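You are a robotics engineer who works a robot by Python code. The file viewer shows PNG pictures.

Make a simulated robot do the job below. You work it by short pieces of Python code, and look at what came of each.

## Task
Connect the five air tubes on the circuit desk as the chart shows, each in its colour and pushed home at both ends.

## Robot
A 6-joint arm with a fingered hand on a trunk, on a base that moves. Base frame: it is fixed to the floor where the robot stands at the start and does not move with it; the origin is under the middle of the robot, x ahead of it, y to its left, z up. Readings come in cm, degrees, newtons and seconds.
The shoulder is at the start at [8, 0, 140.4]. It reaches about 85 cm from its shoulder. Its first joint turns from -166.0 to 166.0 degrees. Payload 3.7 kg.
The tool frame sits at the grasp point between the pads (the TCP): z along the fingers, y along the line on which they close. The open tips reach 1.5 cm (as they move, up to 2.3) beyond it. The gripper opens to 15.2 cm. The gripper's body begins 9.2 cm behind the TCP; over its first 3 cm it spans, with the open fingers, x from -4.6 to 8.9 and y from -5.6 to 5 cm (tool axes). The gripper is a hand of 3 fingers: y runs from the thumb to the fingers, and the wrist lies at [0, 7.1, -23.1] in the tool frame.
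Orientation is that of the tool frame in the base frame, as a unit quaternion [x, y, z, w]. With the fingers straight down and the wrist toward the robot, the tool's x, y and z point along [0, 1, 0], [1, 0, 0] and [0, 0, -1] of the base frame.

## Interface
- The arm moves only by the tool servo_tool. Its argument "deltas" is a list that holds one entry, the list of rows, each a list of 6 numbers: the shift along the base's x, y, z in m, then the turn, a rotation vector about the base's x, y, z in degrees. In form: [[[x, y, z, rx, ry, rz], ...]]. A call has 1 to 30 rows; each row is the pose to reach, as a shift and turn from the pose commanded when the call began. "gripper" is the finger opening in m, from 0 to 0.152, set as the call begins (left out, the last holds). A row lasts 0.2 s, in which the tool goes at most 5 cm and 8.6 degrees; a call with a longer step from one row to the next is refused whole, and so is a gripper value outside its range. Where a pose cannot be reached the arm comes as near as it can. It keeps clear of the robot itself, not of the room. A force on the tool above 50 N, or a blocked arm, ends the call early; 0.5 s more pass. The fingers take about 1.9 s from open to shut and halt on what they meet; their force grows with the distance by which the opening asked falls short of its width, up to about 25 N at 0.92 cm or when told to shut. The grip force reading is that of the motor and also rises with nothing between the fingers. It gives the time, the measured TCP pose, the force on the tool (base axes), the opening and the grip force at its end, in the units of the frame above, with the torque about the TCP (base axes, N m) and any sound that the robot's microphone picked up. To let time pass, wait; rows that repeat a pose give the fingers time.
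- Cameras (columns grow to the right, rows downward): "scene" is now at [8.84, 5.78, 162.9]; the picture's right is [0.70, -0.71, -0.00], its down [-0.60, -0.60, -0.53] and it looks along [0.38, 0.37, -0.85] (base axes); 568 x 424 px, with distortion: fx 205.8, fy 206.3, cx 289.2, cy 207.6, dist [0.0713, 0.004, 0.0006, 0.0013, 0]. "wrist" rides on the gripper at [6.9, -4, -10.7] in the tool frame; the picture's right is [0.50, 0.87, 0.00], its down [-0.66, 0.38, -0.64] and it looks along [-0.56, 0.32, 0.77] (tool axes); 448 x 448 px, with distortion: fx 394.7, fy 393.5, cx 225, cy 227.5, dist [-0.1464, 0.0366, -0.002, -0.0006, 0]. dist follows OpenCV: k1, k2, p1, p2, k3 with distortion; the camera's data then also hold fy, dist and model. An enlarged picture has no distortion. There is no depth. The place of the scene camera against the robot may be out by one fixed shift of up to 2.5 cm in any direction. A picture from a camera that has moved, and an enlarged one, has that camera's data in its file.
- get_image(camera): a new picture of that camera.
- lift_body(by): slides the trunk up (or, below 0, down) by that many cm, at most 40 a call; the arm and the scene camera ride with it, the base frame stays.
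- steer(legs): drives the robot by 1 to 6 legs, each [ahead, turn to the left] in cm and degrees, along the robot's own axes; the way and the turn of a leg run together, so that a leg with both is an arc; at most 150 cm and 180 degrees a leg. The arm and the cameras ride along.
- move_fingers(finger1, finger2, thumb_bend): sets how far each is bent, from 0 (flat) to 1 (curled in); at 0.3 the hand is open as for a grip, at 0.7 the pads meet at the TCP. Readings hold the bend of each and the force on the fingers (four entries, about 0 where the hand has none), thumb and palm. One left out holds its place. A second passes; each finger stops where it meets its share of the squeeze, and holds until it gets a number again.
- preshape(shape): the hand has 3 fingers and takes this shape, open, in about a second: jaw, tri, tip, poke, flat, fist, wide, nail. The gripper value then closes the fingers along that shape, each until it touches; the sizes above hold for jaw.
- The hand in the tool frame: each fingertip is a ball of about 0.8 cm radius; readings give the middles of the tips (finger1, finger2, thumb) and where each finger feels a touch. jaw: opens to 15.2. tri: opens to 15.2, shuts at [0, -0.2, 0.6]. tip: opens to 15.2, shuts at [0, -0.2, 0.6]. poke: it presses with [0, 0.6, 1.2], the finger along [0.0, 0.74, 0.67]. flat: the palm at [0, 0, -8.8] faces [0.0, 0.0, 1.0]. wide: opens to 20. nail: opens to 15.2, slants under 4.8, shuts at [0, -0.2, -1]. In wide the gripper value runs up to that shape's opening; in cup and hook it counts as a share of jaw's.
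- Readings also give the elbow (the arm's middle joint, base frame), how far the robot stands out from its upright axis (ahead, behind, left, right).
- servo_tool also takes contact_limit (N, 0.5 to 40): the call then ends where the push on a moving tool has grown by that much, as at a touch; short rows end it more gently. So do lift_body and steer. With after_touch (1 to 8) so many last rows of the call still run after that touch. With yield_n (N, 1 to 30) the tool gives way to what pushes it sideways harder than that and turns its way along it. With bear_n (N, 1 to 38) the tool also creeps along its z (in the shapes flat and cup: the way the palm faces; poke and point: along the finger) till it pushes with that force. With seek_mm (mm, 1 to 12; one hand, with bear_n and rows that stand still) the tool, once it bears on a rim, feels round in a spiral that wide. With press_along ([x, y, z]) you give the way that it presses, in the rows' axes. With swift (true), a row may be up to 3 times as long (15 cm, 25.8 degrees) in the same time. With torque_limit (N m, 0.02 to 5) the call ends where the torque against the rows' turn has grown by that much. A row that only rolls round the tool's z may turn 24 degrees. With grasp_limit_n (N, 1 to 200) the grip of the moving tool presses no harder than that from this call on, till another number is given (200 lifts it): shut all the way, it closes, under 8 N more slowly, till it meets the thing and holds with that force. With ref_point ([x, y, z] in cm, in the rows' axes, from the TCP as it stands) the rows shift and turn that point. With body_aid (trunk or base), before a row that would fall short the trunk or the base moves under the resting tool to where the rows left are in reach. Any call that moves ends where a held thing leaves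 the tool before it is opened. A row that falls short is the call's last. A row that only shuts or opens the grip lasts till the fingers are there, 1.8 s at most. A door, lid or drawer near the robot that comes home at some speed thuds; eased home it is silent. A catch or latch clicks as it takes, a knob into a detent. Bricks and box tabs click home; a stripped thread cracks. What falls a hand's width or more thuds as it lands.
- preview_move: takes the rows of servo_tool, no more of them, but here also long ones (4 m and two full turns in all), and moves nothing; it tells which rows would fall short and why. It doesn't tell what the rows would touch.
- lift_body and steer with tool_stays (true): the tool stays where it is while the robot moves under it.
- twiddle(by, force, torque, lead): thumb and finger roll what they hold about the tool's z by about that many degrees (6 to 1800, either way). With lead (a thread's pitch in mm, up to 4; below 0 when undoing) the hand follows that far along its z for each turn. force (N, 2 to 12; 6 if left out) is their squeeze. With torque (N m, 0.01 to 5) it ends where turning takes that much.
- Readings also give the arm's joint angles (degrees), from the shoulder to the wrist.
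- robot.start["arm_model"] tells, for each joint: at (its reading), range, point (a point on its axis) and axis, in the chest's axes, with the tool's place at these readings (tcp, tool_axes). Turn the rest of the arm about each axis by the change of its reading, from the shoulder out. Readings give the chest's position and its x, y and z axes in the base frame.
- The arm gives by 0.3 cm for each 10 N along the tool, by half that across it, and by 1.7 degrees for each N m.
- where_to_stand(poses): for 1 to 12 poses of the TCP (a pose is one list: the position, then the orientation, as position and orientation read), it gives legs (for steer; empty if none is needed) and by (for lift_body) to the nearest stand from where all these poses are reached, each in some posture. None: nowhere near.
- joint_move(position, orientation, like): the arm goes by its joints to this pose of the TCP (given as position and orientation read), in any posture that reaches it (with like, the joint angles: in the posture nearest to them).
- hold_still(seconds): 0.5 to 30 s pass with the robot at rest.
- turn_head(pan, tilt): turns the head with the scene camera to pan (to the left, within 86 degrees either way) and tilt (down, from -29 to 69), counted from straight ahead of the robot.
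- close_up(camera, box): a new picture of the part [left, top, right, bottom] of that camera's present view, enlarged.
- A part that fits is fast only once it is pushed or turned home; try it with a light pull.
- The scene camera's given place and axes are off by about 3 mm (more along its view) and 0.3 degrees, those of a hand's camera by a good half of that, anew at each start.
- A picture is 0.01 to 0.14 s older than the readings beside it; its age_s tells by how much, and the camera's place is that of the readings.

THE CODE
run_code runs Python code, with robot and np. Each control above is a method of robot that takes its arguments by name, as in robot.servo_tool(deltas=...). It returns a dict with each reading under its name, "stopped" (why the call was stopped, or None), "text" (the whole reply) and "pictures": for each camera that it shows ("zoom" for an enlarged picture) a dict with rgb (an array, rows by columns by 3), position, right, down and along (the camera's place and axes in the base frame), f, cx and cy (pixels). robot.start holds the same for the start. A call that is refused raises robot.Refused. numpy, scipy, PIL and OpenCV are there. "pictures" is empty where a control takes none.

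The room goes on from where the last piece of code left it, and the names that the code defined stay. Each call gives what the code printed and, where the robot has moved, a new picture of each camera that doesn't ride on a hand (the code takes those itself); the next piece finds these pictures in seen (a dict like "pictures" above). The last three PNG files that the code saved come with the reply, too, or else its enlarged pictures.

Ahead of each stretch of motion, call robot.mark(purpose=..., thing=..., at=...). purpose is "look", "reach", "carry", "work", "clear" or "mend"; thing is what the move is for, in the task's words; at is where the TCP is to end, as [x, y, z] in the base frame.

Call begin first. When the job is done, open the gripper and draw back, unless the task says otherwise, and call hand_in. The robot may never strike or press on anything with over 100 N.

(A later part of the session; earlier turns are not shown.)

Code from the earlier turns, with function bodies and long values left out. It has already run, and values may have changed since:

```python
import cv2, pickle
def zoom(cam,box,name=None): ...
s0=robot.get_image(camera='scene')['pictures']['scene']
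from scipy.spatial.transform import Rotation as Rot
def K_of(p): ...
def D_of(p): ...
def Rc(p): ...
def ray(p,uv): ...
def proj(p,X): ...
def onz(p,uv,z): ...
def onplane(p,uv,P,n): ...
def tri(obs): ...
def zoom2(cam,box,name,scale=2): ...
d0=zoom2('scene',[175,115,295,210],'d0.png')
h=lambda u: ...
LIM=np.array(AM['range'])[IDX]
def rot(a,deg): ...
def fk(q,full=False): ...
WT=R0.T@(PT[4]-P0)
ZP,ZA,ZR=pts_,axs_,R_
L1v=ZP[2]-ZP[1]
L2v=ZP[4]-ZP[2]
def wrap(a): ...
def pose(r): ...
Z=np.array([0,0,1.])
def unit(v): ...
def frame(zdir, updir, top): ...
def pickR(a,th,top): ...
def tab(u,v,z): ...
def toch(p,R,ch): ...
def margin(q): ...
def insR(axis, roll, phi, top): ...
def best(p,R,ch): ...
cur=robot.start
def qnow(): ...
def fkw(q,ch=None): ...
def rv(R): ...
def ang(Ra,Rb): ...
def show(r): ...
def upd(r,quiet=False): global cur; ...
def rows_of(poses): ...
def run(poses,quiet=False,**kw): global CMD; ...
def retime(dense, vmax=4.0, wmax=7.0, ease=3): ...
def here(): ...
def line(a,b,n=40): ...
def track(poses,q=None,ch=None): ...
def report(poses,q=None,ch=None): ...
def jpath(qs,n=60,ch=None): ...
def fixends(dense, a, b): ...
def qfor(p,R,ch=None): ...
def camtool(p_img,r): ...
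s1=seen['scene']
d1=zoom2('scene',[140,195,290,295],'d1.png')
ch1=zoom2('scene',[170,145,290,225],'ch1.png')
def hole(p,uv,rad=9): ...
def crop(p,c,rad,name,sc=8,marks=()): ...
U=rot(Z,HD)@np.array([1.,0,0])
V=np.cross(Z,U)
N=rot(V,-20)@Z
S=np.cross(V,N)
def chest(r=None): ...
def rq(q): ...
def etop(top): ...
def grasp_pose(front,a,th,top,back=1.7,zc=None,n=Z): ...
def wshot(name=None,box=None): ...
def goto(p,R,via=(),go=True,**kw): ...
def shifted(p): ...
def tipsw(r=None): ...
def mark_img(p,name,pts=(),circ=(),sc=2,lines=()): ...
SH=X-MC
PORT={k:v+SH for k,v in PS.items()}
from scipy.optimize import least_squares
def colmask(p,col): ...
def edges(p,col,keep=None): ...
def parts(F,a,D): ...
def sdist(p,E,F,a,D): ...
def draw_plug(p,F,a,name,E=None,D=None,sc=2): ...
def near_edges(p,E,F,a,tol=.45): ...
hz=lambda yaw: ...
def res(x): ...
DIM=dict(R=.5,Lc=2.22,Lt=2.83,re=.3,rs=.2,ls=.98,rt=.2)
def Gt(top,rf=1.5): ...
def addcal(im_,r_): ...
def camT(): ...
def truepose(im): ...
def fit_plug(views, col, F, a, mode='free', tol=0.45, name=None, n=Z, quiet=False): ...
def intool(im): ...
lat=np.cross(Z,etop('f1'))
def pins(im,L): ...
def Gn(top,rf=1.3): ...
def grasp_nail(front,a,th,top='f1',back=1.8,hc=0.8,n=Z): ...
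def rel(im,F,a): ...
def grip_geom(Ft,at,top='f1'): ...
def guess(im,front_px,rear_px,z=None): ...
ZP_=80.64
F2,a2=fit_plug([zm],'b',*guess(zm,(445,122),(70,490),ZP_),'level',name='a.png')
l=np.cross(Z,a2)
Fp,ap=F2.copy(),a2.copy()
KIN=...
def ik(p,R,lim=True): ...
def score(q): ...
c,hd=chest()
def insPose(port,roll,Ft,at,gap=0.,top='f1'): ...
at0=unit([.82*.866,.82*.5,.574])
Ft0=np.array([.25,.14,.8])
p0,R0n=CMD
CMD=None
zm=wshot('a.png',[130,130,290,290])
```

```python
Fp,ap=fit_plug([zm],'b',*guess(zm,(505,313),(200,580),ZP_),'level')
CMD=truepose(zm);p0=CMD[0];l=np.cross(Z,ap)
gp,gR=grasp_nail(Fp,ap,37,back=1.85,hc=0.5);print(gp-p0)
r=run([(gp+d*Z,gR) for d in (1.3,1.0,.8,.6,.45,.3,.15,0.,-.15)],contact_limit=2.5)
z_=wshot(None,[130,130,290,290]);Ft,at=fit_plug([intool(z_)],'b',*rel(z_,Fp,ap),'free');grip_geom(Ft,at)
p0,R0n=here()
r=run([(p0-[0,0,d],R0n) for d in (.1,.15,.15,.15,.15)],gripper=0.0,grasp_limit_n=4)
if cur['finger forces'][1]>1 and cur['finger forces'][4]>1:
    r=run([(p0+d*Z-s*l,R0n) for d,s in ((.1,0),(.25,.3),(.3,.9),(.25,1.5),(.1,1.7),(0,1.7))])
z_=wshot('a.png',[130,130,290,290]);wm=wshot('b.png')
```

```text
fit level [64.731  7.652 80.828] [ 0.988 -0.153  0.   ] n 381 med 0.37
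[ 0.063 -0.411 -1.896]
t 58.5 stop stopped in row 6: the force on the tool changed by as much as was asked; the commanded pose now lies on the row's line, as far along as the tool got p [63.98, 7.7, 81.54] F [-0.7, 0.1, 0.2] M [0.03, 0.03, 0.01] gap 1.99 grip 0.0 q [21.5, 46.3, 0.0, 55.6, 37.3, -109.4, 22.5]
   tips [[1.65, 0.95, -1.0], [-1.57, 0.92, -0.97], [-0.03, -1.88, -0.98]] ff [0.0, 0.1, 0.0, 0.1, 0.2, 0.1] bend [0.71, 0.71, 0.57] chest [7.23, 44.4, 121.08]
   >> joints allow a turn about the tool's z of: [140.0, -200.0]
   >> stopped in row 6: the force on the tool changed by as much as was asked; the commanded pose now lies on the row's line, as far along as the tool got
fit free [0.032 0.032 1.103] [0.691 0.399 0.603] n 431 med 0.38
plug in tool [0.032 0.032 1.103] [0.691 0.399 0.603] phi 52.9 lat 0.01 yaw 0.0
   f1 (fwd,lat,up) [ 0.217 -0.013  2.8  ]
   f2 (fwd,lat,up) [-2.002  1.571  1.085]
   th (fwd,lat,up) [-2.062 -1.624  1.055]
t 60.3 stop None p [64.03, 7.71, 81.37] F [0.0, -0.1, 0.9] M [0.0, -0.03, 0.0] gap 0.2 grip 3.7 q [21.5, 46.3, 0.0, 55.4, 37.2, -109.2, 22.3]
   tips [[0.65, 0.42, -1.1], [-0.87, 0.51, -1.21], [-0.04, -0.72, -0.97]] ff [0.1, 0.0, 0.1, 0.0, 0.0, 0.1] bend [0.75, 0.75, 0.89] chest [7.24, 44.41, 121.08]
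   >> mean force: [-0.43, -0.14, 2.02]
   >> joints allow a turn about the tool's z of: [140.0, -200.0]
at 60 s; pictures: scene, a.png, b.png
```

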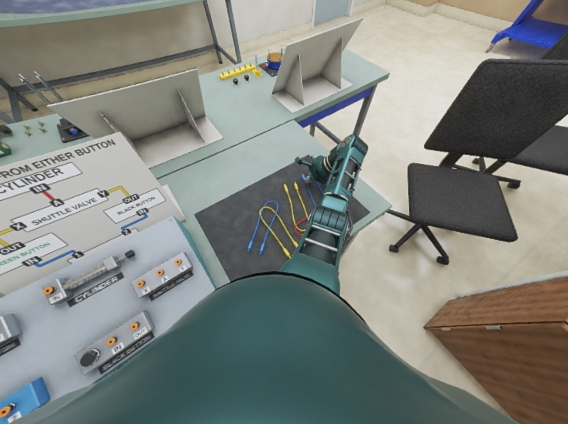

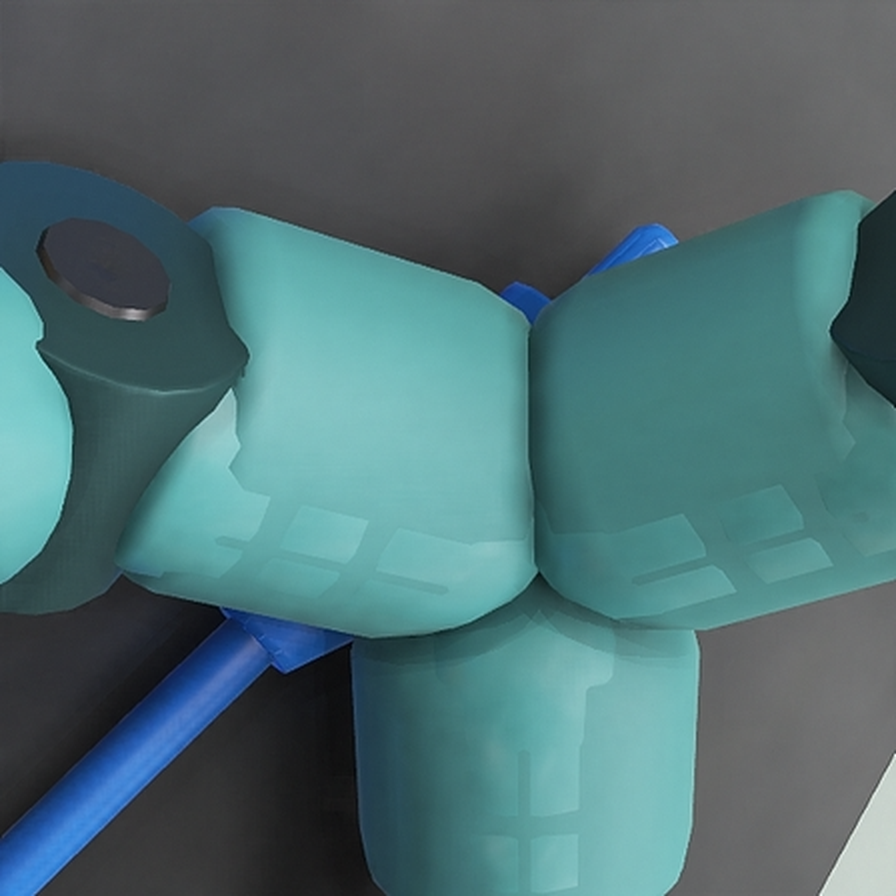

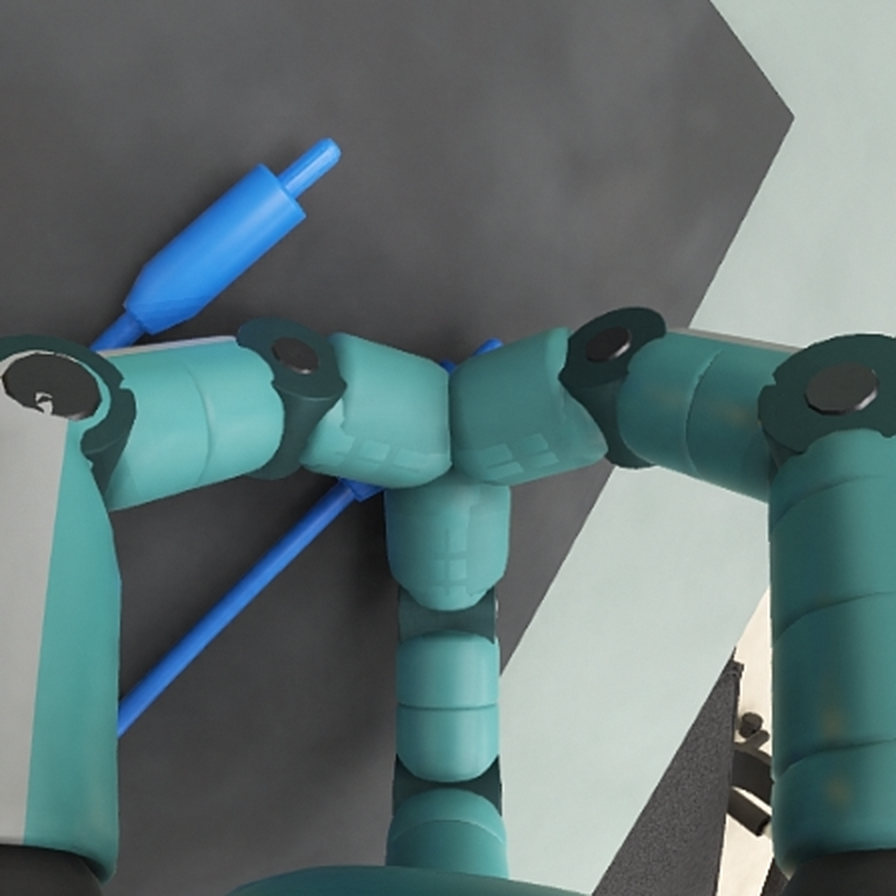

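```python
p0,R0n=here()
r=run([(p0+[0,0,.05],R0n)]*3,gripper=0.017)
r=run([(p0-[0,0,d],R0n) for d in (.1,.2,.3,.4,.5,.6,.7)],contact_limit=6)
z_=wshot('b.png',[130,130,290,290]);Ft,at=fit_plug([intool(z_)],'b',Ft,at,'free');grip_geom(Ft,at)
```

```text
t 61.7 stop None p [64.01, 7.7, 81.37] F [0.2, 0.8, -0.9] M [0.02, 0.02, 0.0] gap 1.77 grip 0.1 q [21.5, 46.3, 0.0, 55.4, 37.3, -109.2, 22.3]
   tips [[1.48, 0.83, -0.99], [-1.57, 0.81, -1.0], [-0.02, -1.71, -1.0]] ff [0.0, 0.0, 0.0, 0.0, 0.0, 0.0] bend [0.71, 0.71, 0.57] chest [7.24, 44.4, 121.08]
   >> mean force: [-0.26, -0.29, 0.03]
   >> joints allow a turn about the tool's z of: [140.0, -200.0]
t 64.0 stop stopped in row 7: the force on the tool changed by as much as was asked; the commanded pose now lies on the row's line, as far along as the tool got p [64.01, 7.69, 81.15] F [0.2, 0.1, 1.7] M [-0.04, 0.03, 0.02] gap 1.75 grip 0.1 q [21.4, 46.1, 0.0, 55.3, 36.8, -108.8, 21.9]
   tips [[1.48, 0.83, -0.99], [-1.39, 0.77, -1.01], [-0.02, -1.71, -1.0]] ff [0.0, 1.6, 0.1, 0.0, 0.1, 0.0] bend [0.71, 0.71, 0.57] chest [7.2, 44.42, 121.07]
   >> touch: [-, [-3.82, 1.68, -0.83], -]
   >> joints allow a turn about the tool's z of: [140.0, -200.0]
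   >> stopped in row 7: the force on the tool changed by as much as was asked; the commanded pose now lies on the row's line, as far along as the tool got
fit free [0.288 0.156 0.796] [0.685 0.401 0.608] n 382 med 0.34
plug in tool [0.288 0.156 0.796] [0.685 0.401 0.608] phi 52.5 lat -0.01 yaw 0.3
   f1 (fwd,lat,up) [0.    0.001 2.251]
   f2 (fwd,lat,up) [-2.002  1.384  0.728]
   th (fwd,lat,up) [-2.051 -1.449  0.704]
   touch f2 [-3.193  3.386 -0.429]
at 64 s; pictures: scene, b.png
```

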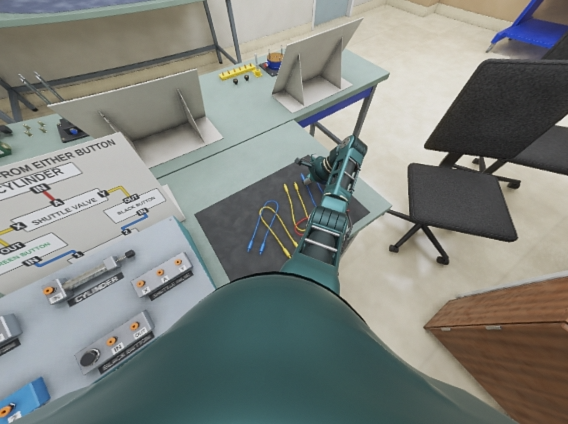

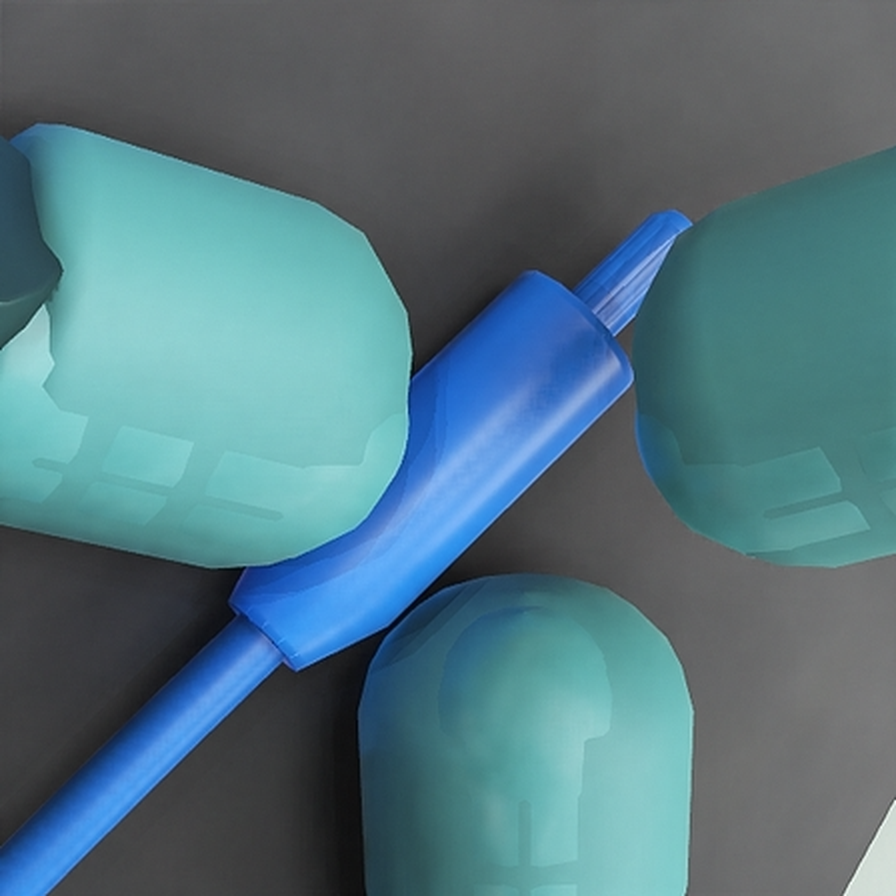

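```python
p0,R0n=here()
Gw=p0+R0n@(Ft-1.9*at);lw=R0n@np.cross(Z,etop('f1'))
def about(P,axis,deg,pose_,sh=(0,0,0)):
    Q=rot(axis,deg);return P+Q@(pose_[0]-P)+np.array(sh),Q@pose_[1]
tst=about(Gw,lw,4,(p0,R0n));sg=1 if tst[1][2,2]<R0n[2,2] else -1
print(np.degrees(np.arccos(-about(Gw,lw,4*sg,(p0,R0n))[1][2,2])))
robot.mark(purpose='reach',thing='blue air tube, first plug',at=(p0-[0,0,.3]).tolist())
r=run([about(Gw,lw,d*sg,(p0,R0n),(0,0,-z)) for d,z in ((2,.02),(4,.1),(4.5,.22),(4.5,.3))])
z_=wshot(None,[130,130,290,290]);Ft,at=fit_plug([intool(z_)],'b',Ft,at,'free');grip_geom(Ft,at)
p0,R0n=here()
r=run([(p0-[0,0,d],R0n) for d in (.05,.1,.1,.1,.1,.1)],gripper=0.0,grasp_limit_n=5)
z_=wshot('a.png',[150,150,290,290]);Ft,at=fit_plug([intool(z_)],'b',Ft,at,'free',tol=.25,name='b.png');grip_geom(Ft,at)
```

```text
33.12564343132539
t 64.9 stop None p [64.0, 7.77, 80.89] F [0.4, -0.8, 3.7] M [-0.14, 0.11, 0.06] gap 1.75 grip 0.0 q [20.4, 49.6, 0.0, 49.3, 34.5, -109.3, 23.4]
   tips [[1.48, 0.83, -0.99], [-1.39, 0.77, -1.01], [-0.02, -1.71, -1.0]] ff [0.1, 4.6, 0.0, 0.0, 0.1, 0.0] bend [0.71, 0.71, 0.57] chest [7.21, 44.43, 121.08]
   >> touch: [-, [-3.81, 1.62, -0.8], -]
   >> joints allow a turn about the tool's z of: [140.0, -200.0]
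fit free [0.464 0.211 0.517] [0.764 0.406 0.502] n 347 med 0.3
plug in tool [0.464 0.211 0.517] [0.764 0.406 0.502] phi 59.9 lat -0.05 yaw -1.7
   f1 (fwd,lat,up) [ 0.271 -0.062  1.9  ]
   f2 (fwd,lat,up) [-1.955  1.318  0.724]
   th (fwd,lat,up) [-1.912 -1.509  0.543]
   touch f2 [-3.352  3.273 -0.198]
t 66.6 stop None p [63.9, 7.62, 81.05] F [-0.7, -2.3, 5.6] M [-0.1, 0.1, 0.03] gap 0.64 grip 5.2 q [20.4, 49.7, 0.0, 49.2, 34.1, -109.1, 23.2]
   tips [[0.57, 0.29, -1.26], [-1.29, 0.69, -0.93], [0.05, -1.19, -0.84]] ff [1.2, 9.8, 0.1, 0.0, 6.0, 0.0] bend [0.76, 0.72, 0.6] chest [7.11, 44.54, 121.1]
   >> mean force: [-0.43, -1.59, 6.04]
   >> touch: [[-0.12, 0.09, -0.46], [-0.94, 0.02, -0.26], [-0.46, -0.73, -0.24]]
   >> joints allow a turn about the tool's z of: [140.0, -200.0]
fit free [ 1.817 -0.236 -1.53 ] [0.951 0.307 0.038] n 194 med 1.45
plug in tool [ 1.817 -0.236 -1.53 ] [0.951 0.307 0.038] phi 87.8 lat -1.11 yaw -12.0
   f1 (fwd,lat,up) [-1.014  0.46   0.815]
   f2 (fwd,lat,up) [-2.647  1.015  1.682]
   th (fwd,lat,up) [-1.946  0.689 -0.495]
   touch f1 [-1.701  1.278  0.69 ]
   touch f2 [-2.494  1.538  0.832]
   touch th [-2.267  1.397 -0.018]
at 67 s; pictures: scene, a.png, b.png
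```

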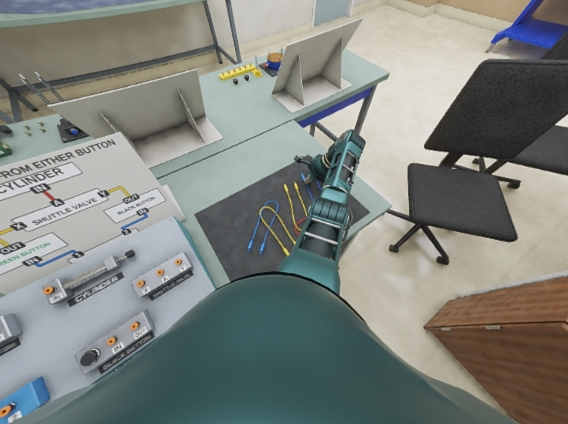

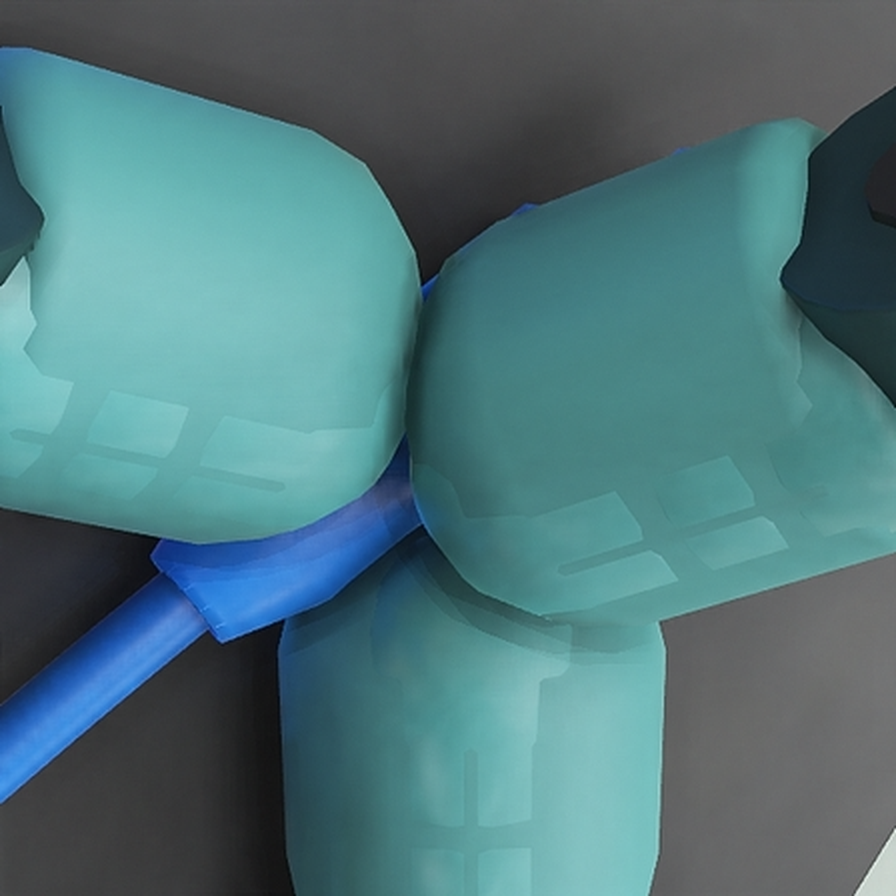

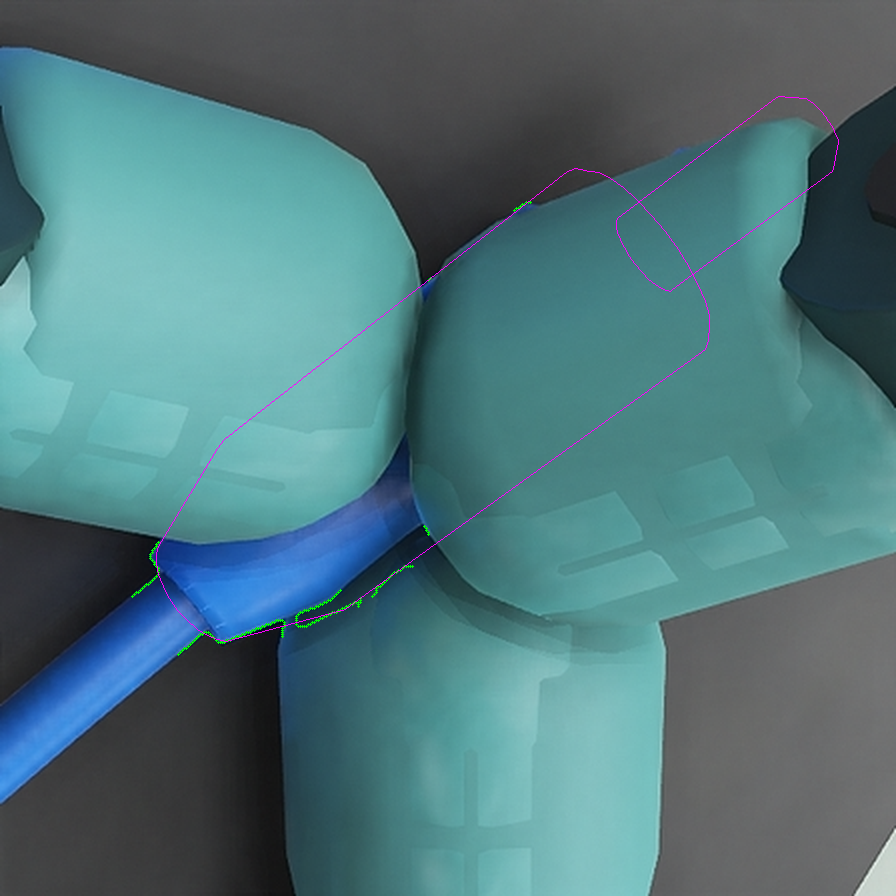

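```python
p0,R0n=here()
r=run([(p0+[0,0,d],R0n) for d in (0,0.05,.1,.15)],grasp_limit_n=14)
z_=wshot('a.png',[150,150,290,290])
robot.mark(purpose='carry',thing='blue air tube, first plug',at=(p0+[0,0,1.8]).tolist())
r=run([(p0+[0,0,d],R0n) for d in (.3,.6,1.0,1.5,1.8,1.8)])
z_=wshot('b.png',[150,150,290,290])
```

```text
t 67.9 stop None p [63.91, 7.64, 81.06] F [0.0, -2.7, 3.9] M [-0.14, 0.12, 0.08] gap 0.5 grip 13.5 q [20.3, 49.6, 0.0, 49.4, 34.1, -109.2, 23.4]
   tips [[0.43, 0.26, -1.31], [-1.29, 0.69, -0.93], [0.05, -1.19, -0.84]] ff [7.2, 17.3, 0.0, 0.0, 14.7, 0.1] bend [0.77, 0.72, 0.6] chest [7.13, 44.52, 121.1]
   >> touch: [[-0.25, -0.06, -0.62], [-0.98, 0.05, -0.18], [-0.39, -0.74, -0.22]]
   >> joints allow a turn about the tool's z of: [140.0, -200.0]
t 69.6 stop None p [64.03, 7.77, 82.24] F [-0.3, 0.8, -0.5] M [-0.01, -0.01, 0.04] gap 0.58 grip 10.1 q [20.4, 49.8, 0.0, 52.1, 35.1, -111.7, 25.2]
   tips [[0.59, 0.3, -1.13], [-1.07, 0.59, -1.08], [-0.03, -1.08, -1.12]] ff [3.2, 10.0, 0.1, 0.0, 10.1, 0.1] bend [0.76, 0.73, 0.93] chest [7.27, 44.41, 121.17]
   >> touch: [[0.01, 0.13, -0.56], [-0.92, 0.06, -0.59], [-0.42, -0.72, -0.8]]
   >> joints allow a turn about the tool's z of: [140.0, -200.0]
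at 70 s; pictures: scene, a.png, b.png
```

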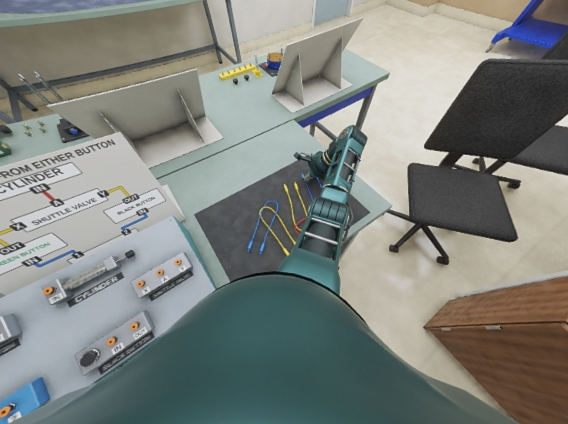

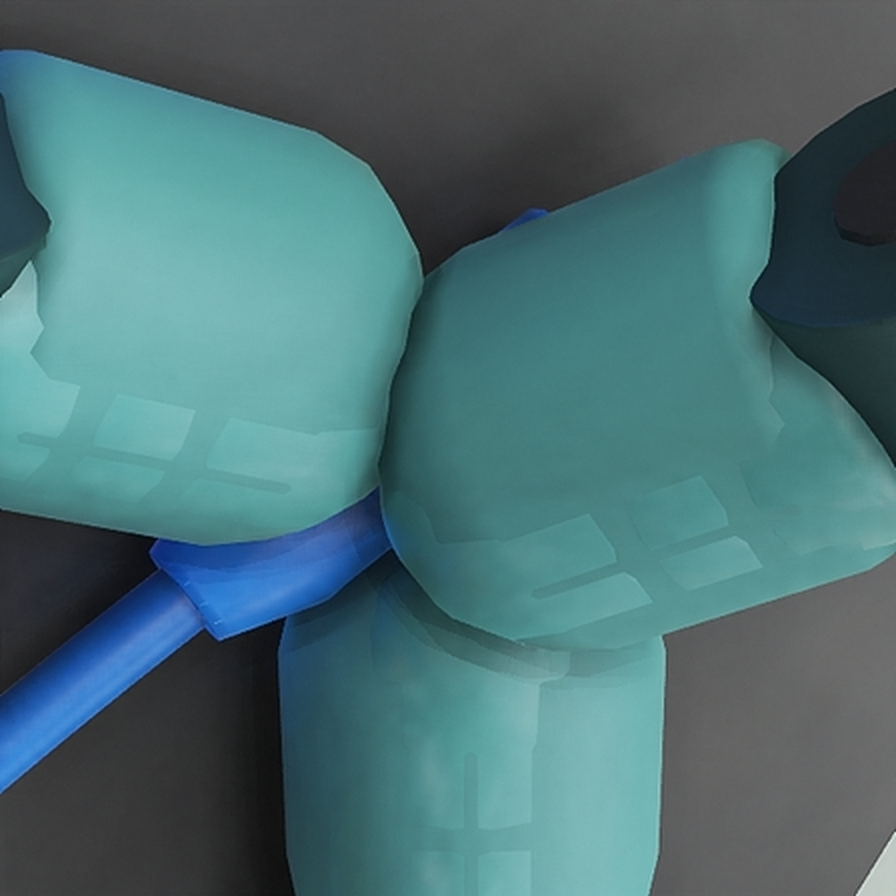

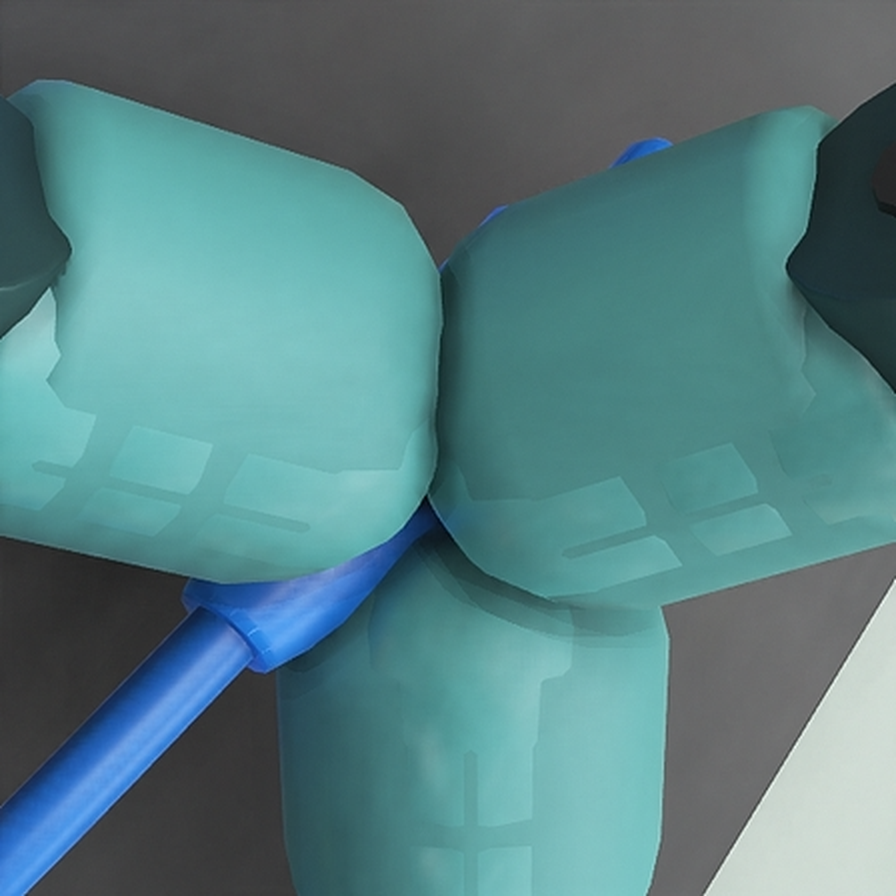

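```python
def edges(p,col,smax=60):
    m,fing=colmask(p,col)
    hsv=cv2.cvtColor(p['rgb'],cv2.COLOR_RGB2HSV).astype(int)
    bg=((hsv[...,1]<smax)|(hsv[...,2]<45))&(m==0)
    bg=cv2.morphologyEx(bg.astype(np.uint8),cv2.MORPH_OPEN,np.ones((3,3),np.uint8))
    nb=cv2.dilate(bg,np.ones((7,7),np.uint8));f=cv2.dilate(fing,np.ones((5,5),np.uint8))
    cs=cv2.findContours(m,cv2.RETR_EXTERNAL,cv2.CHAIN_APPROX_NONE)[0]
    E=np.vstack([c[:,0] for c in cs if len(c)>12]);Hh,Ww=m.shape
    ok=(nb[E[:,1],E[:,0]]>0)&(f[E[:,1],E[:,0]]==0)&(E[:,0]>1)&(E[:,1]>1)&(E[:,0]<Ww-2)&(E[:,1]<Hh-2)
    return E[ok].astype(float)
def fit_hand(im,col,F,a,name=None,wt=8.,tols=(.3,.12,.06),extra=()):
    p=intool(im);EE=edges(p,col);T=[np.array(t) for t in cur.get('touch',[]) if t is not None]
    F=np.array(F,float);a=unit(a)
    for tl in tols:
        E=near_edges(p,EE,F,a,tl);e1=unit(np.cross(Z,a));e2=np.cross(a,e1)
        un=lambda x:(F+x[0]*a+x[1]*e1+x[3]*e2,unit(a+x[2]*e1+x[4]*e2))
        def f(x):
            F_,a_=un(x)
            tr=[wt*(np.linalg.norm(np.cross(t-F_,a_))-.45) for t in T]
            if len(T)>=2:
                mid=(T[-1]+T[-2])/2;tr.append(wt*2*np.dot(mid-F_,unit(T[-1]-T[-2])))
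            return np.concatenate([sdist(p,E,F_,a_,DIM)+.1,tr]+[w*(sdist(q,Eq,F_,a_,DIM)+.1) for q,Eq,w in extra])
        o=least_squares(f,np.zeros(5),loss='soft_l1',f_scale=1.0,x_scale=.1);F,a=un(o.x)
    J=o.jac;C=np.linalg.pinv(J.T@J)
    print('hand fit n',len(E),'med %.2f'%np.median(np.abs(o.fun)),'sd',np.sqrt(np.diag(C)),'tip',F+a*DIM['ls'])
    if name: draw_plug(p,F,a,name,E)
    grip_geom(F,a);return F,a
zt_=intool(z_)
Fg=onplane(zt_,h((545,255)),np.zeros(3),lat);Bg=onplane(zt_,h((228,628)),np.zeros(3),lat);print(Fg,Bg,np.linalg.norm(Fg-Bg))
Ft,at=fit_hand(z_,'b',Fg,Fg-Bg,'a.png')
```

```text
[0.33  0.19  0.638] [-1.32  -0.762 -1.332] 2.739748100588792
hand fit n 120 med 0.35 sd [0.017 0.022 0.007 0.031 0.009] tip [0.856 0.703 1.34 ]
plug in tool [0.318 0.314 0.619] [0.549 0.396 0.736] phi 42.6 lat 0.11 yaw 3.9
   f1 (fwd,lat,up) [-1.144  0.016  1.351]
   f2 (fwd,lat,up) [-1.903  1.088  0.294]
   th (fwd,lat,up) [-2.024 -0.866  0.493]
   touch f1 [-1.11   0.105  0.526]
   touch f2 [-1.67   0.51  -0.101]
   touch th [-1.86  -0.392  0.13 ]
at 70 s; pictures: a.png
```

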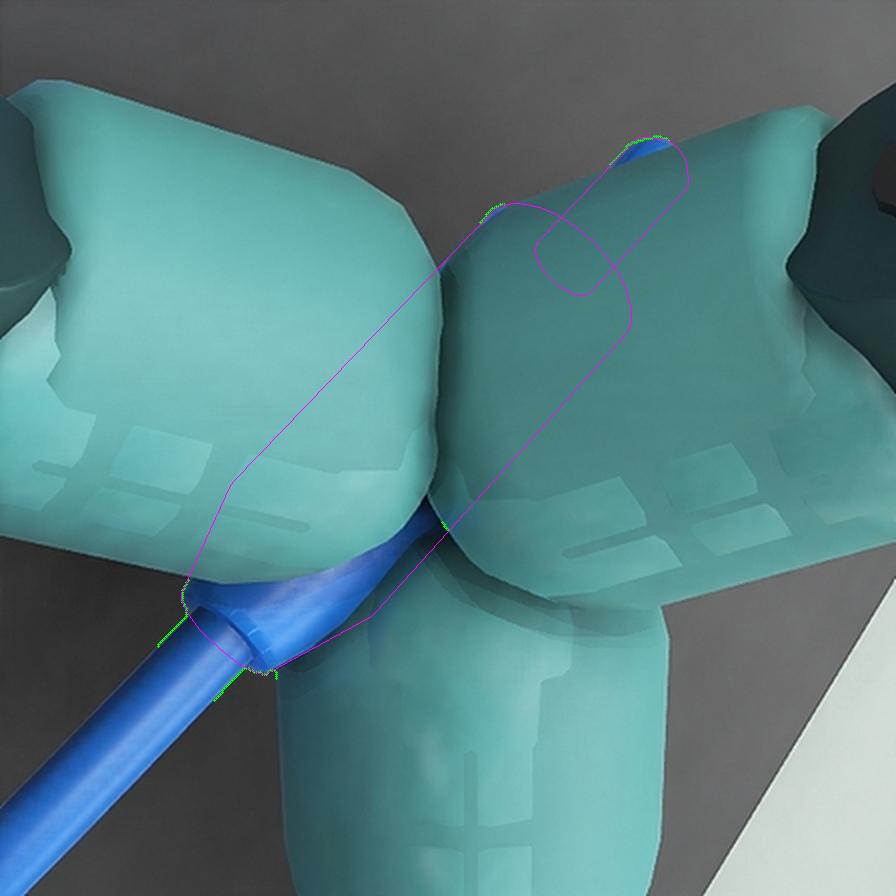

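```python
p0,R0n=here()
robot.mark(purpose='carry',thing='blue air tube',at=(p0+[0,0,16]).tolist())
r=upd(robot.lift_body(by=16));CMD=None
z_=wshot('a.png',[150,150,290,290]);w_=wshot('b.png')
zs=zoom2('scene',[240,140,390,270],'c.png')
```

```text
t 72.3 stop None p [64.03, 7.8, 98.21] F [0.1, -0.1, -1.1] M [-0.01, 0.03, -0.01] gap 0.57 grip 9.7 q [20.4, 49.8, 0.0, 52.4, 35.2, -112.0, 25.4]
   tips [[0.54, 0.34, -1.06], [-1.07, 0.59, -1.08], [-0.03, -1.08, -1.12]] ff [3.2, 9.7, 0.0, 0.0, 10.0, 0.1] bend [0.76, 0.74, 0.93] chest [7.18, 44.5, 136.81]
   >> touch: [[0.02, 0.02, -0.61], [-0.91, 0.09, -0.81], [-0.42, -0.78, -0.81]]
at 73 s; pictures: scene, a.png, b.png, c.png
```

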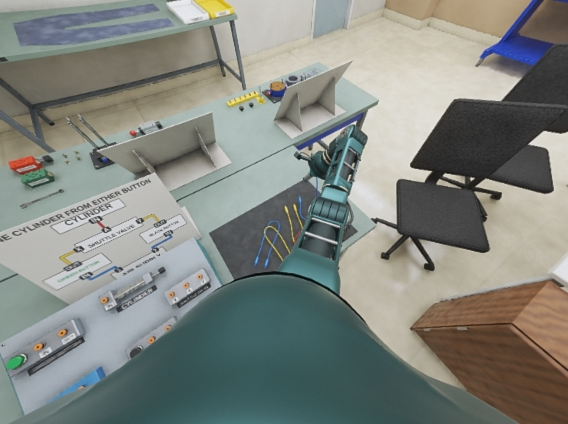

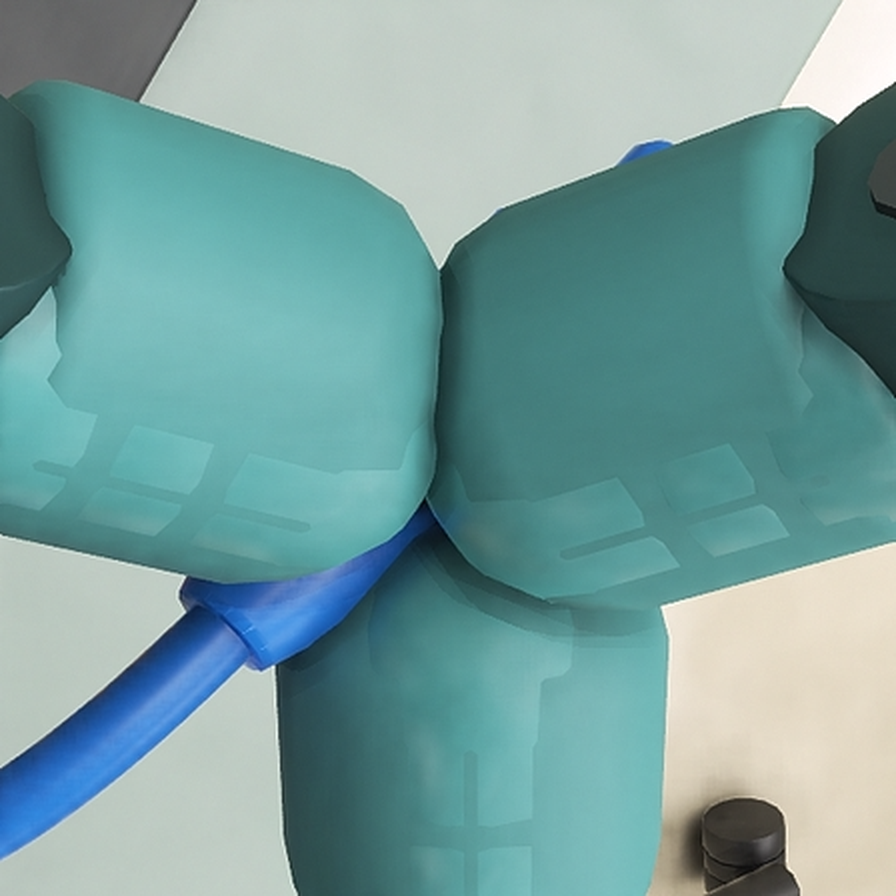

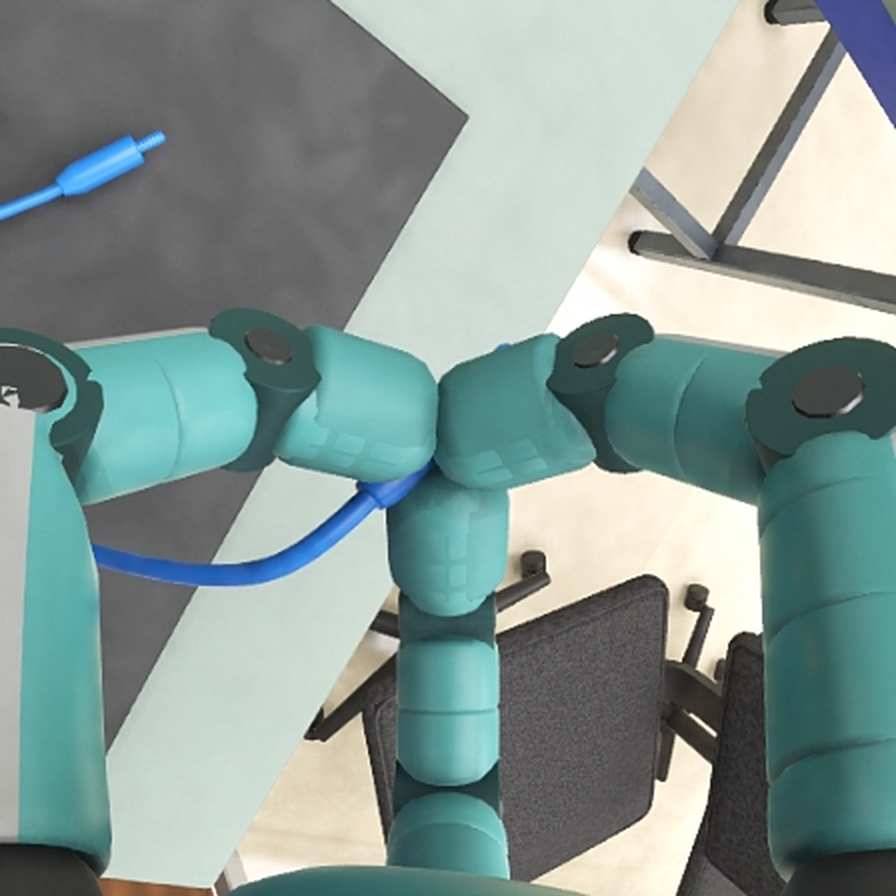

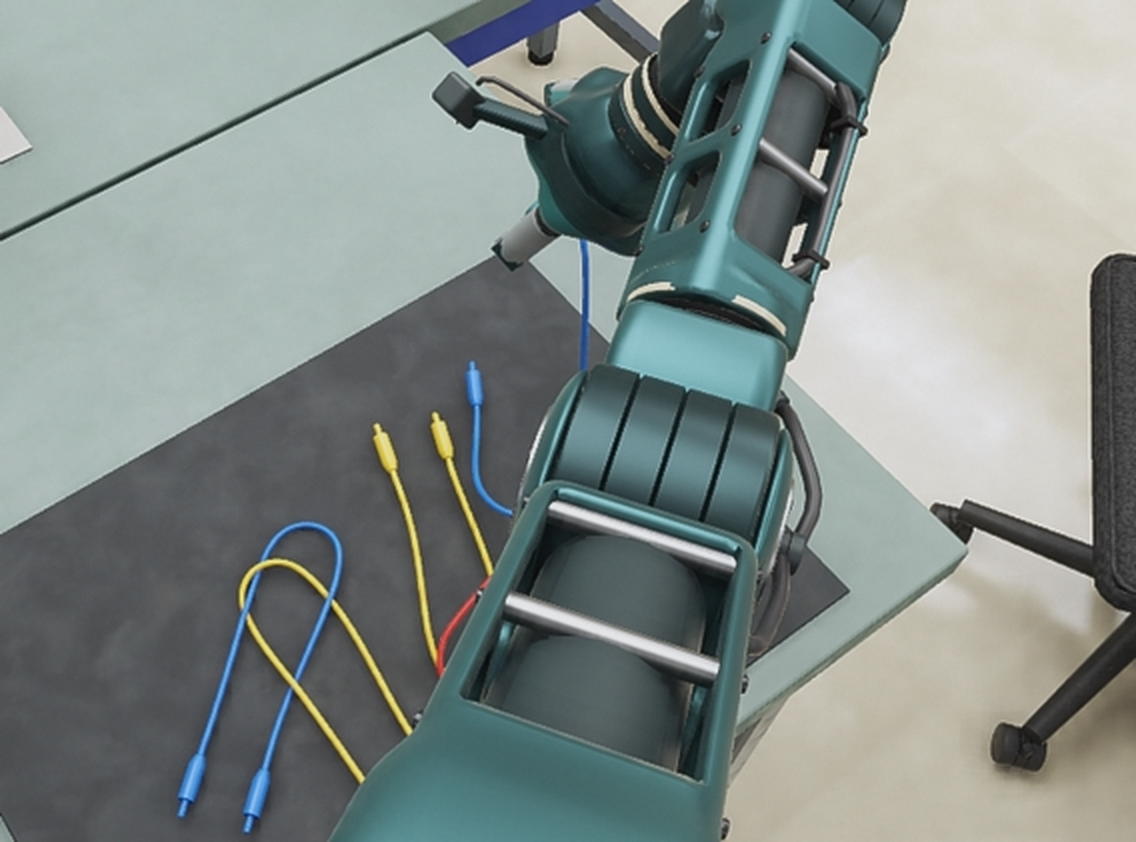

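```python
O_=PORT['s1']
def dk(P): P=np.array(P)-O_;return np.array([P@S+5.2,P@V+45.5,P@N+4.2])   # desk coordinates: up the slope, to the left, above the panel
def dw(s,v,n): return O_+(s-5.2)*S+(v-45.5)*V+(n-4.2)*N
for nm,a_,b_ in [('scrBL',(353,87),(123,199)),('scrBR',(988,392),(1031,191)),('scrFL',(121,417),(63,699)),
   ('sup FL',(122,383),(54,670)),('sup BL',(170,320),(65,570)),('sup FR',(276,472),(322,669)),('sup BR',(322,402),(335,565)),
   ('shu FL',(625,501),(751,492)),('shu BL',(671,434),(752,398)),('blk FL',(362,521),(462,665)),('blk BL',(408,453),(467,564)),
   ('grn FL',(265,178),(93,355)),('grn BR',(468,194),(358,263)),('gBtn',(305,148),(126,306)),('bBtn',(402,490),(500,619)),('cyl FL',(529,276),(486,313))]:
    X,er=tri([(d0,h(a_)),(d1,h(b_))]);print(nm,dk(X+SH),np.round(er[0],2))
for k in PORT: print(k,dk(PORT[k]))
def tb(P): P=np.array(P)-dw(0,0,0);return np.array([P@U,P@V,P[2]+dw(0,0,0)[2]])
print('desk origin',dw(0,0,0),'table front',[tb(onz(s1,u,79.0)+SH) for u in [(92,315),(460,310)]],'chart top',[tb(tri([(s0,(310.5,107.5)),(ch1,h((1049,87)))])[0]+SH)])
print('base',tb([*cur['chest position'][:2],0]),chest())
```

```text
scrBL [25.785 49.316  0.507] 0.0
scrBR [25.774  1.741  0.385] 0.01
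scrFL [ 0.841 49.236  0.576] 0.01
sup FL [ 2.45  48.491  2.704] 0.01
sup BL [ 7.142 48.806  2.235] 0.08
sup FR [ 2.377 35.543  2.901] 0.0
sup BR [ 7.171 35.147  3.439] 0.07
shu FL [10.443 15.268  3.077] 0.03
shu BL [15.035 15.508  2.555] 0.01
blk FL [ 2.433 28.942  2.72 ] 0.05
blk BL [ 7.118 29.175  2.429] 0.05
grn FL [17.462 48.371  2.898] 0.01
grn BR [22.046 35.562  2.854] 0.08
gBtn [19.908 46.485  3.67 ] 0.1
bBtn [ 4.772 26.565  4.465] 0.06
cyl FL [19.433 29.083  2.505] 0.01
gIN [20.179 41.977  4.243]
gOUT [20.182 37.507  4.216]
cIN [22.189 27.764  4.115]
s1 [ 5.2 45.5  4.2]
s2 [ 5.191 38.496  4.218]
bIN [ 5.161 22.541  4.134]
bOUT [ 5.168 18.056  4.113]
X [13.161 13.552  4.095]
A [13.158  9.057  4.083]
Y [13.139  4.549  4.072]
desk origin [35.004 52.743 81.047] table front [array([-8.529, 64.634, 79.848]), array([ -8.672, -62.838,  79.848])] chart top [array([ 43.963,  -0.512, 106.859])]
base [-28.914  -2.47    0.   ] (array([  7.18,  44.5 , 136.81]), -23.82984258494752)
at 73 s; pictures: none, as the robot has not moved
```

```python
def hold_pose(P,d,e,Ft_=None,at_=None):
    Ft_=Ft if Ft_ is None else Ft_;at_=at if at_ is None else at_
    d=unit(d);e=unit(e-np.dot(e,d)*d);lat=unit(np.cross(at_,etop('f1')));up=np.cross(lat,at_)
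    R=np.array([d,np.cross(d,e),e]).T@np.array([at_,lat,up]);return np.array(P)-R@Ft_,R
def dirv(yaw,pitch): return hz(np.radians(yaw))*np.cos(np.radians(pitch))-Z*np.sin(np.radians(pitch))
c,hd=chest()
for H in (hd,12,30):
  ch=(c,H);print('heading',H)
  for roll in (-165,-150,-135,-120,-60,-45):
    print('  ',roll,[[rq(q) for q in ik(*toch(*insPose(P,roll,Ft,at),ch),lim=False) if q[4]<0] for P in (PORT['s1'],dw(12,30,26),dw(13,19,4)+[0,0,30])])
for yaw,pitch in ((0,0),(0,30),(30,30),(30,60),(60,30),(-30,60)):
    print(yaw,pitch,[rq(q) for q in ik(*toch(*hold_pose([53,22,122],dirv(yaw,pitch),Z),(c,hd)),lim=False) if q[4]<0])
```

```text
heading -23.82984258494752
   -165 [[], [(-123, 22, 99, -102, -109, -79)], [(-107, 20, 130, -95, -93, -106)]]
   -150 [[], [(-123, 15, 111, -96, -96, -87)], [(-103, 14, 140, -80, -84, -116)]]
   -135 [[], [(-121, 8, 122, -86, -82, -96)], [(-96, 10, 149, -59, -77, -128)]]
   -120 [[(-118, 27, 42, -101, -66, -38)], [(-115, 2, 131, -71, -69, -108)], [(-84, 9, 154, -32, -75, -143)]]
   -60 [[(-91, 18, 71, 55, -21, 138)], [(-75, 12, 135, 34, -76, 177)], [(-48, 31, 134, 59, -96, -178)]]
   -45 [[(-87, 25, 63, 62, -39, 125)], [(-71, 20, 127, 48, -87, 169)], [(-48, 38, 124, 70, -102, 176)]]
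heading 12
   -165 [[], [(-90, 15, 110, -105, -110, -84)], [(-71, 14, 140, -95, -92, -111)]]
   -150 [[], [(-90, 7, 121, -98, -97, -90)], [(-67, 8, 150, -79, -84, -120)]]
   -135 [[(-87, 27, 41, -94, -85, -33)], [(-88, 0, 131, -88, -84, -97)], [(-57, 5, 158, -55, -78, -132)]]
   -120 [[(-83, 15, 62, -97, -66, -46)], [(-81, -6, 140, -72, -71, -108)], [(-41, 5, 163, -24, -77, -146)]]
   -60 [[(-53, 9, 83, 51, -25, 142)], [(-33, 7, 143, 40, -80, 176)], [(-3, 30, 139, 67, -99, -175)]]
   -45 [[(-49, 16, 78, 59, -43, 130)], [(-29, 15, 135, 53, -91, 170)], [(-5, 36, 129, 77, -105, 178)]]
heading 30
   -165 [[], [(-71, 12, 115, -105, -109, -86)], [(-50, 12, 145, -93, -91, -113)]]
   -150 [[], [(-71, 4, 126, -98, -97, -91)], [(-45, 6, 154, -75, -83, -122)]]
   -135 [[(-68, 20, 52, -94, -84, -38)], [(-68, -4, 135, -87, -83, -98)], [(-33, 2, 161, -49, -77, -134)]]
   -120 [[(-64, 10, 69, -96, -65, -48)], [(-61, -10, 144, -70, -69, -108)], [(-14, 3, 165, -15, -77, -148)]]
   -60 [[(-32, 6, 87, 53, -28, 140)], [(-9, 6, 145, 45, -82, 174)], [(19, 30, 138, 72, -100, -176)]]
   -45 [[(-28, 13, 82, 59, -47, 130)], [(-6, 14, 137, 58, -94, 169)], [(17, 36, 128, 81, -106, 178)]]
0 0 [(26, 45, 121, 99, -140, 86)]
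0 30 [(15, 59, 99, 107, -153, 116)]
30 30 [(12, 63, 87, 126, -168, 110)]
30 60 [(1, 69, 65, -172, -174, -162)]
60 30 [(8, 66, 77, -105, -174, -142)]
-30 60 [(12, 65, 77, 93, -145, 138)]
at 73 s; pictures: none, as the robot has not moved
```

```python
from scipy.interpolate import PchipInterpolator,CubicSpline
def solve3(P,w,q0,pt,ch):
    f=lambda x:(lambda pr:pr[0]+pr[1]@pt-P)(fkw(np.r_[x,w],ch))
    o=least_squares(f,q0[:3],bounds=([-164,-66,15],[164,124,175]));return np.r_[o.x,w],np.linalg.norm(o.fun)
def wpath(pts,w1,pt=None,q0=None,ch=None,n=50,wvia=None,wspan=(0,1)):
    q=qnow() if q0 is None else np.array(q0,float);ch=ch or chest();pt=Ft if pt is None else pt;w0=q[3:].copy()
    p,R=fkw(q,ch);pts=np.array([p+R@pt]+list(pts));t=np.r_[0,np.cumsum(np.linalg.norm(np.diff(pts,axis=0),axis=1)**.75)];t/=t[-1]
    sp=PchipInterpolator(t,pts);Q=[];er=0
    ws=PchipInterpolator([0,1],[w0,w1]) if wvia is None else PchipInterpolator([0,.5,1],[w0,wvia,w1])
    for s in np.linspace(0,1,n):
        u=np.clip((s-wspan[0])/(wspan[1]-wspan[0]),0,1);u=.5*u+.5*u*u*(3-2*u)
        q[2]=max(q[2],16);q,e_=solve3(sp(s),ws(u),q,pt,ch);Q.append(q);er=max(er,e_)
    if er>.05: print('!! position error',er)
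    return np.array(Q)
def descQ(Q,ch=None,k=7):
    ch=ch or chest();lat=unit(np.cross(at,etop('f1')));up=np.cross(lat,at)
    for q in Q[np.linspace(0,len(Q)-1,k).astype(int)]:
        p,R=fkw(q,ch);_,_,pts,_=fk(q,True);Rb=rot(Z,ch[1])
        print(rq(q),'plug',np.round(tb(p+R@Ft),1),'g(fwd,lat,up)',np.round(np.array([at,lat,up])@R.T@-Z,2),'wrist',np.round(tb(ch[0]+Rb@pts[4])),'elbow',np.round(tb(ch[0]+Rb@pts[2])))
def tw(u,v,z): o=dw(0,0,0);return np.r_[(o+u*U+v*V)[:2],z]
def runQ(Q,end=None,go=True,vmax=4.,wmax=7.,**kw):
    dense=[fkw(q) for q in Q];dense=fixends(dense,here(),end or dense[-1]);path=retime(dense,vmax,wmax);report(path)
    if go: return run(path,**kw)
    for i in range(0,1): print(robot.preview_move(deltas=[rows_of(path[:30])])['text'])
    return path
Q=wpath([tw(17,-47,110),tw(14,-36,122)],np.array([-40,-80,-50.]));descQ(Q)
path=runQ(Q,go=False)
```

```text
(20, 50, 52, 35, -112, 25) plug [ 19.8 -50.3  97.9] g(fwd,lat,up) [ 0.26 -0.08 -0.96] wrist [  8. -52. 120.] elbow [ -6. -31. 117.]
(19, 30, 93, 26, -108, 17) plug [ 18.8 -49.6 102.5] g(fwd,lat,up) [-0.1  -0.44 -0.9 ] wrist [  3. -43. 121.] elbow [-11. -24. 109.]
(16, 22, 109, 14, -103, 4) plug [ 17.8 -48.3 106.9] g(fwd,lat,up) [-0.22 -0.72 -0.66] wrist [  2. -37. 121.] elbow [-12. -20. 107.]
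(12, 17, 120, -1, -96, -11) plug [ 16.8 -46.6 110.9] g(fwd,lat,up) [-0.18 -0.93 -0.33] wrist [  0. -32. 122.] elbow [-13. -17. 105.]
(7, 12, 129, -17, -90, -26) plug [ 15.8 -44.1 114.7] g(fwd,lat,up) [-0.01 -1.    0.02] wrist [ -0. -27. 122.] elbow [-15. -14. 104.]
(1, 8, 137, -30, -84, -40) plug [ 14.9 -40.7 118.3] g(fwd,lat,up) [ 0.18 -0.93  0.31] wrist [ -1. -23. 123.] elbow [-16. -12. 104.]
(-6, 5, 145, -40, -80, -50) plug [ 14. -36. 122.] g(fwd,lat,up) [ 0.3  -0.8   0.51] wrist [ -3. -18. 124.] elbow [-17. -10. 103.]
23 rows; qmin [  -6.    5.   55.  -40. -112.  -50.] qmax [ 20.  49. 145.  35. -80.  26.] end [ -6.   5. 145. -40. -80. -50.] maxstep 9.4
every row is in reach
fingertips at the last pose, as now bent (base frame): [[54.4, 20.9, 121.9], [54.2, 20.6, 123.5], [53.8, 19.5, 121.8]]
at 73 s; pictures: scene
```

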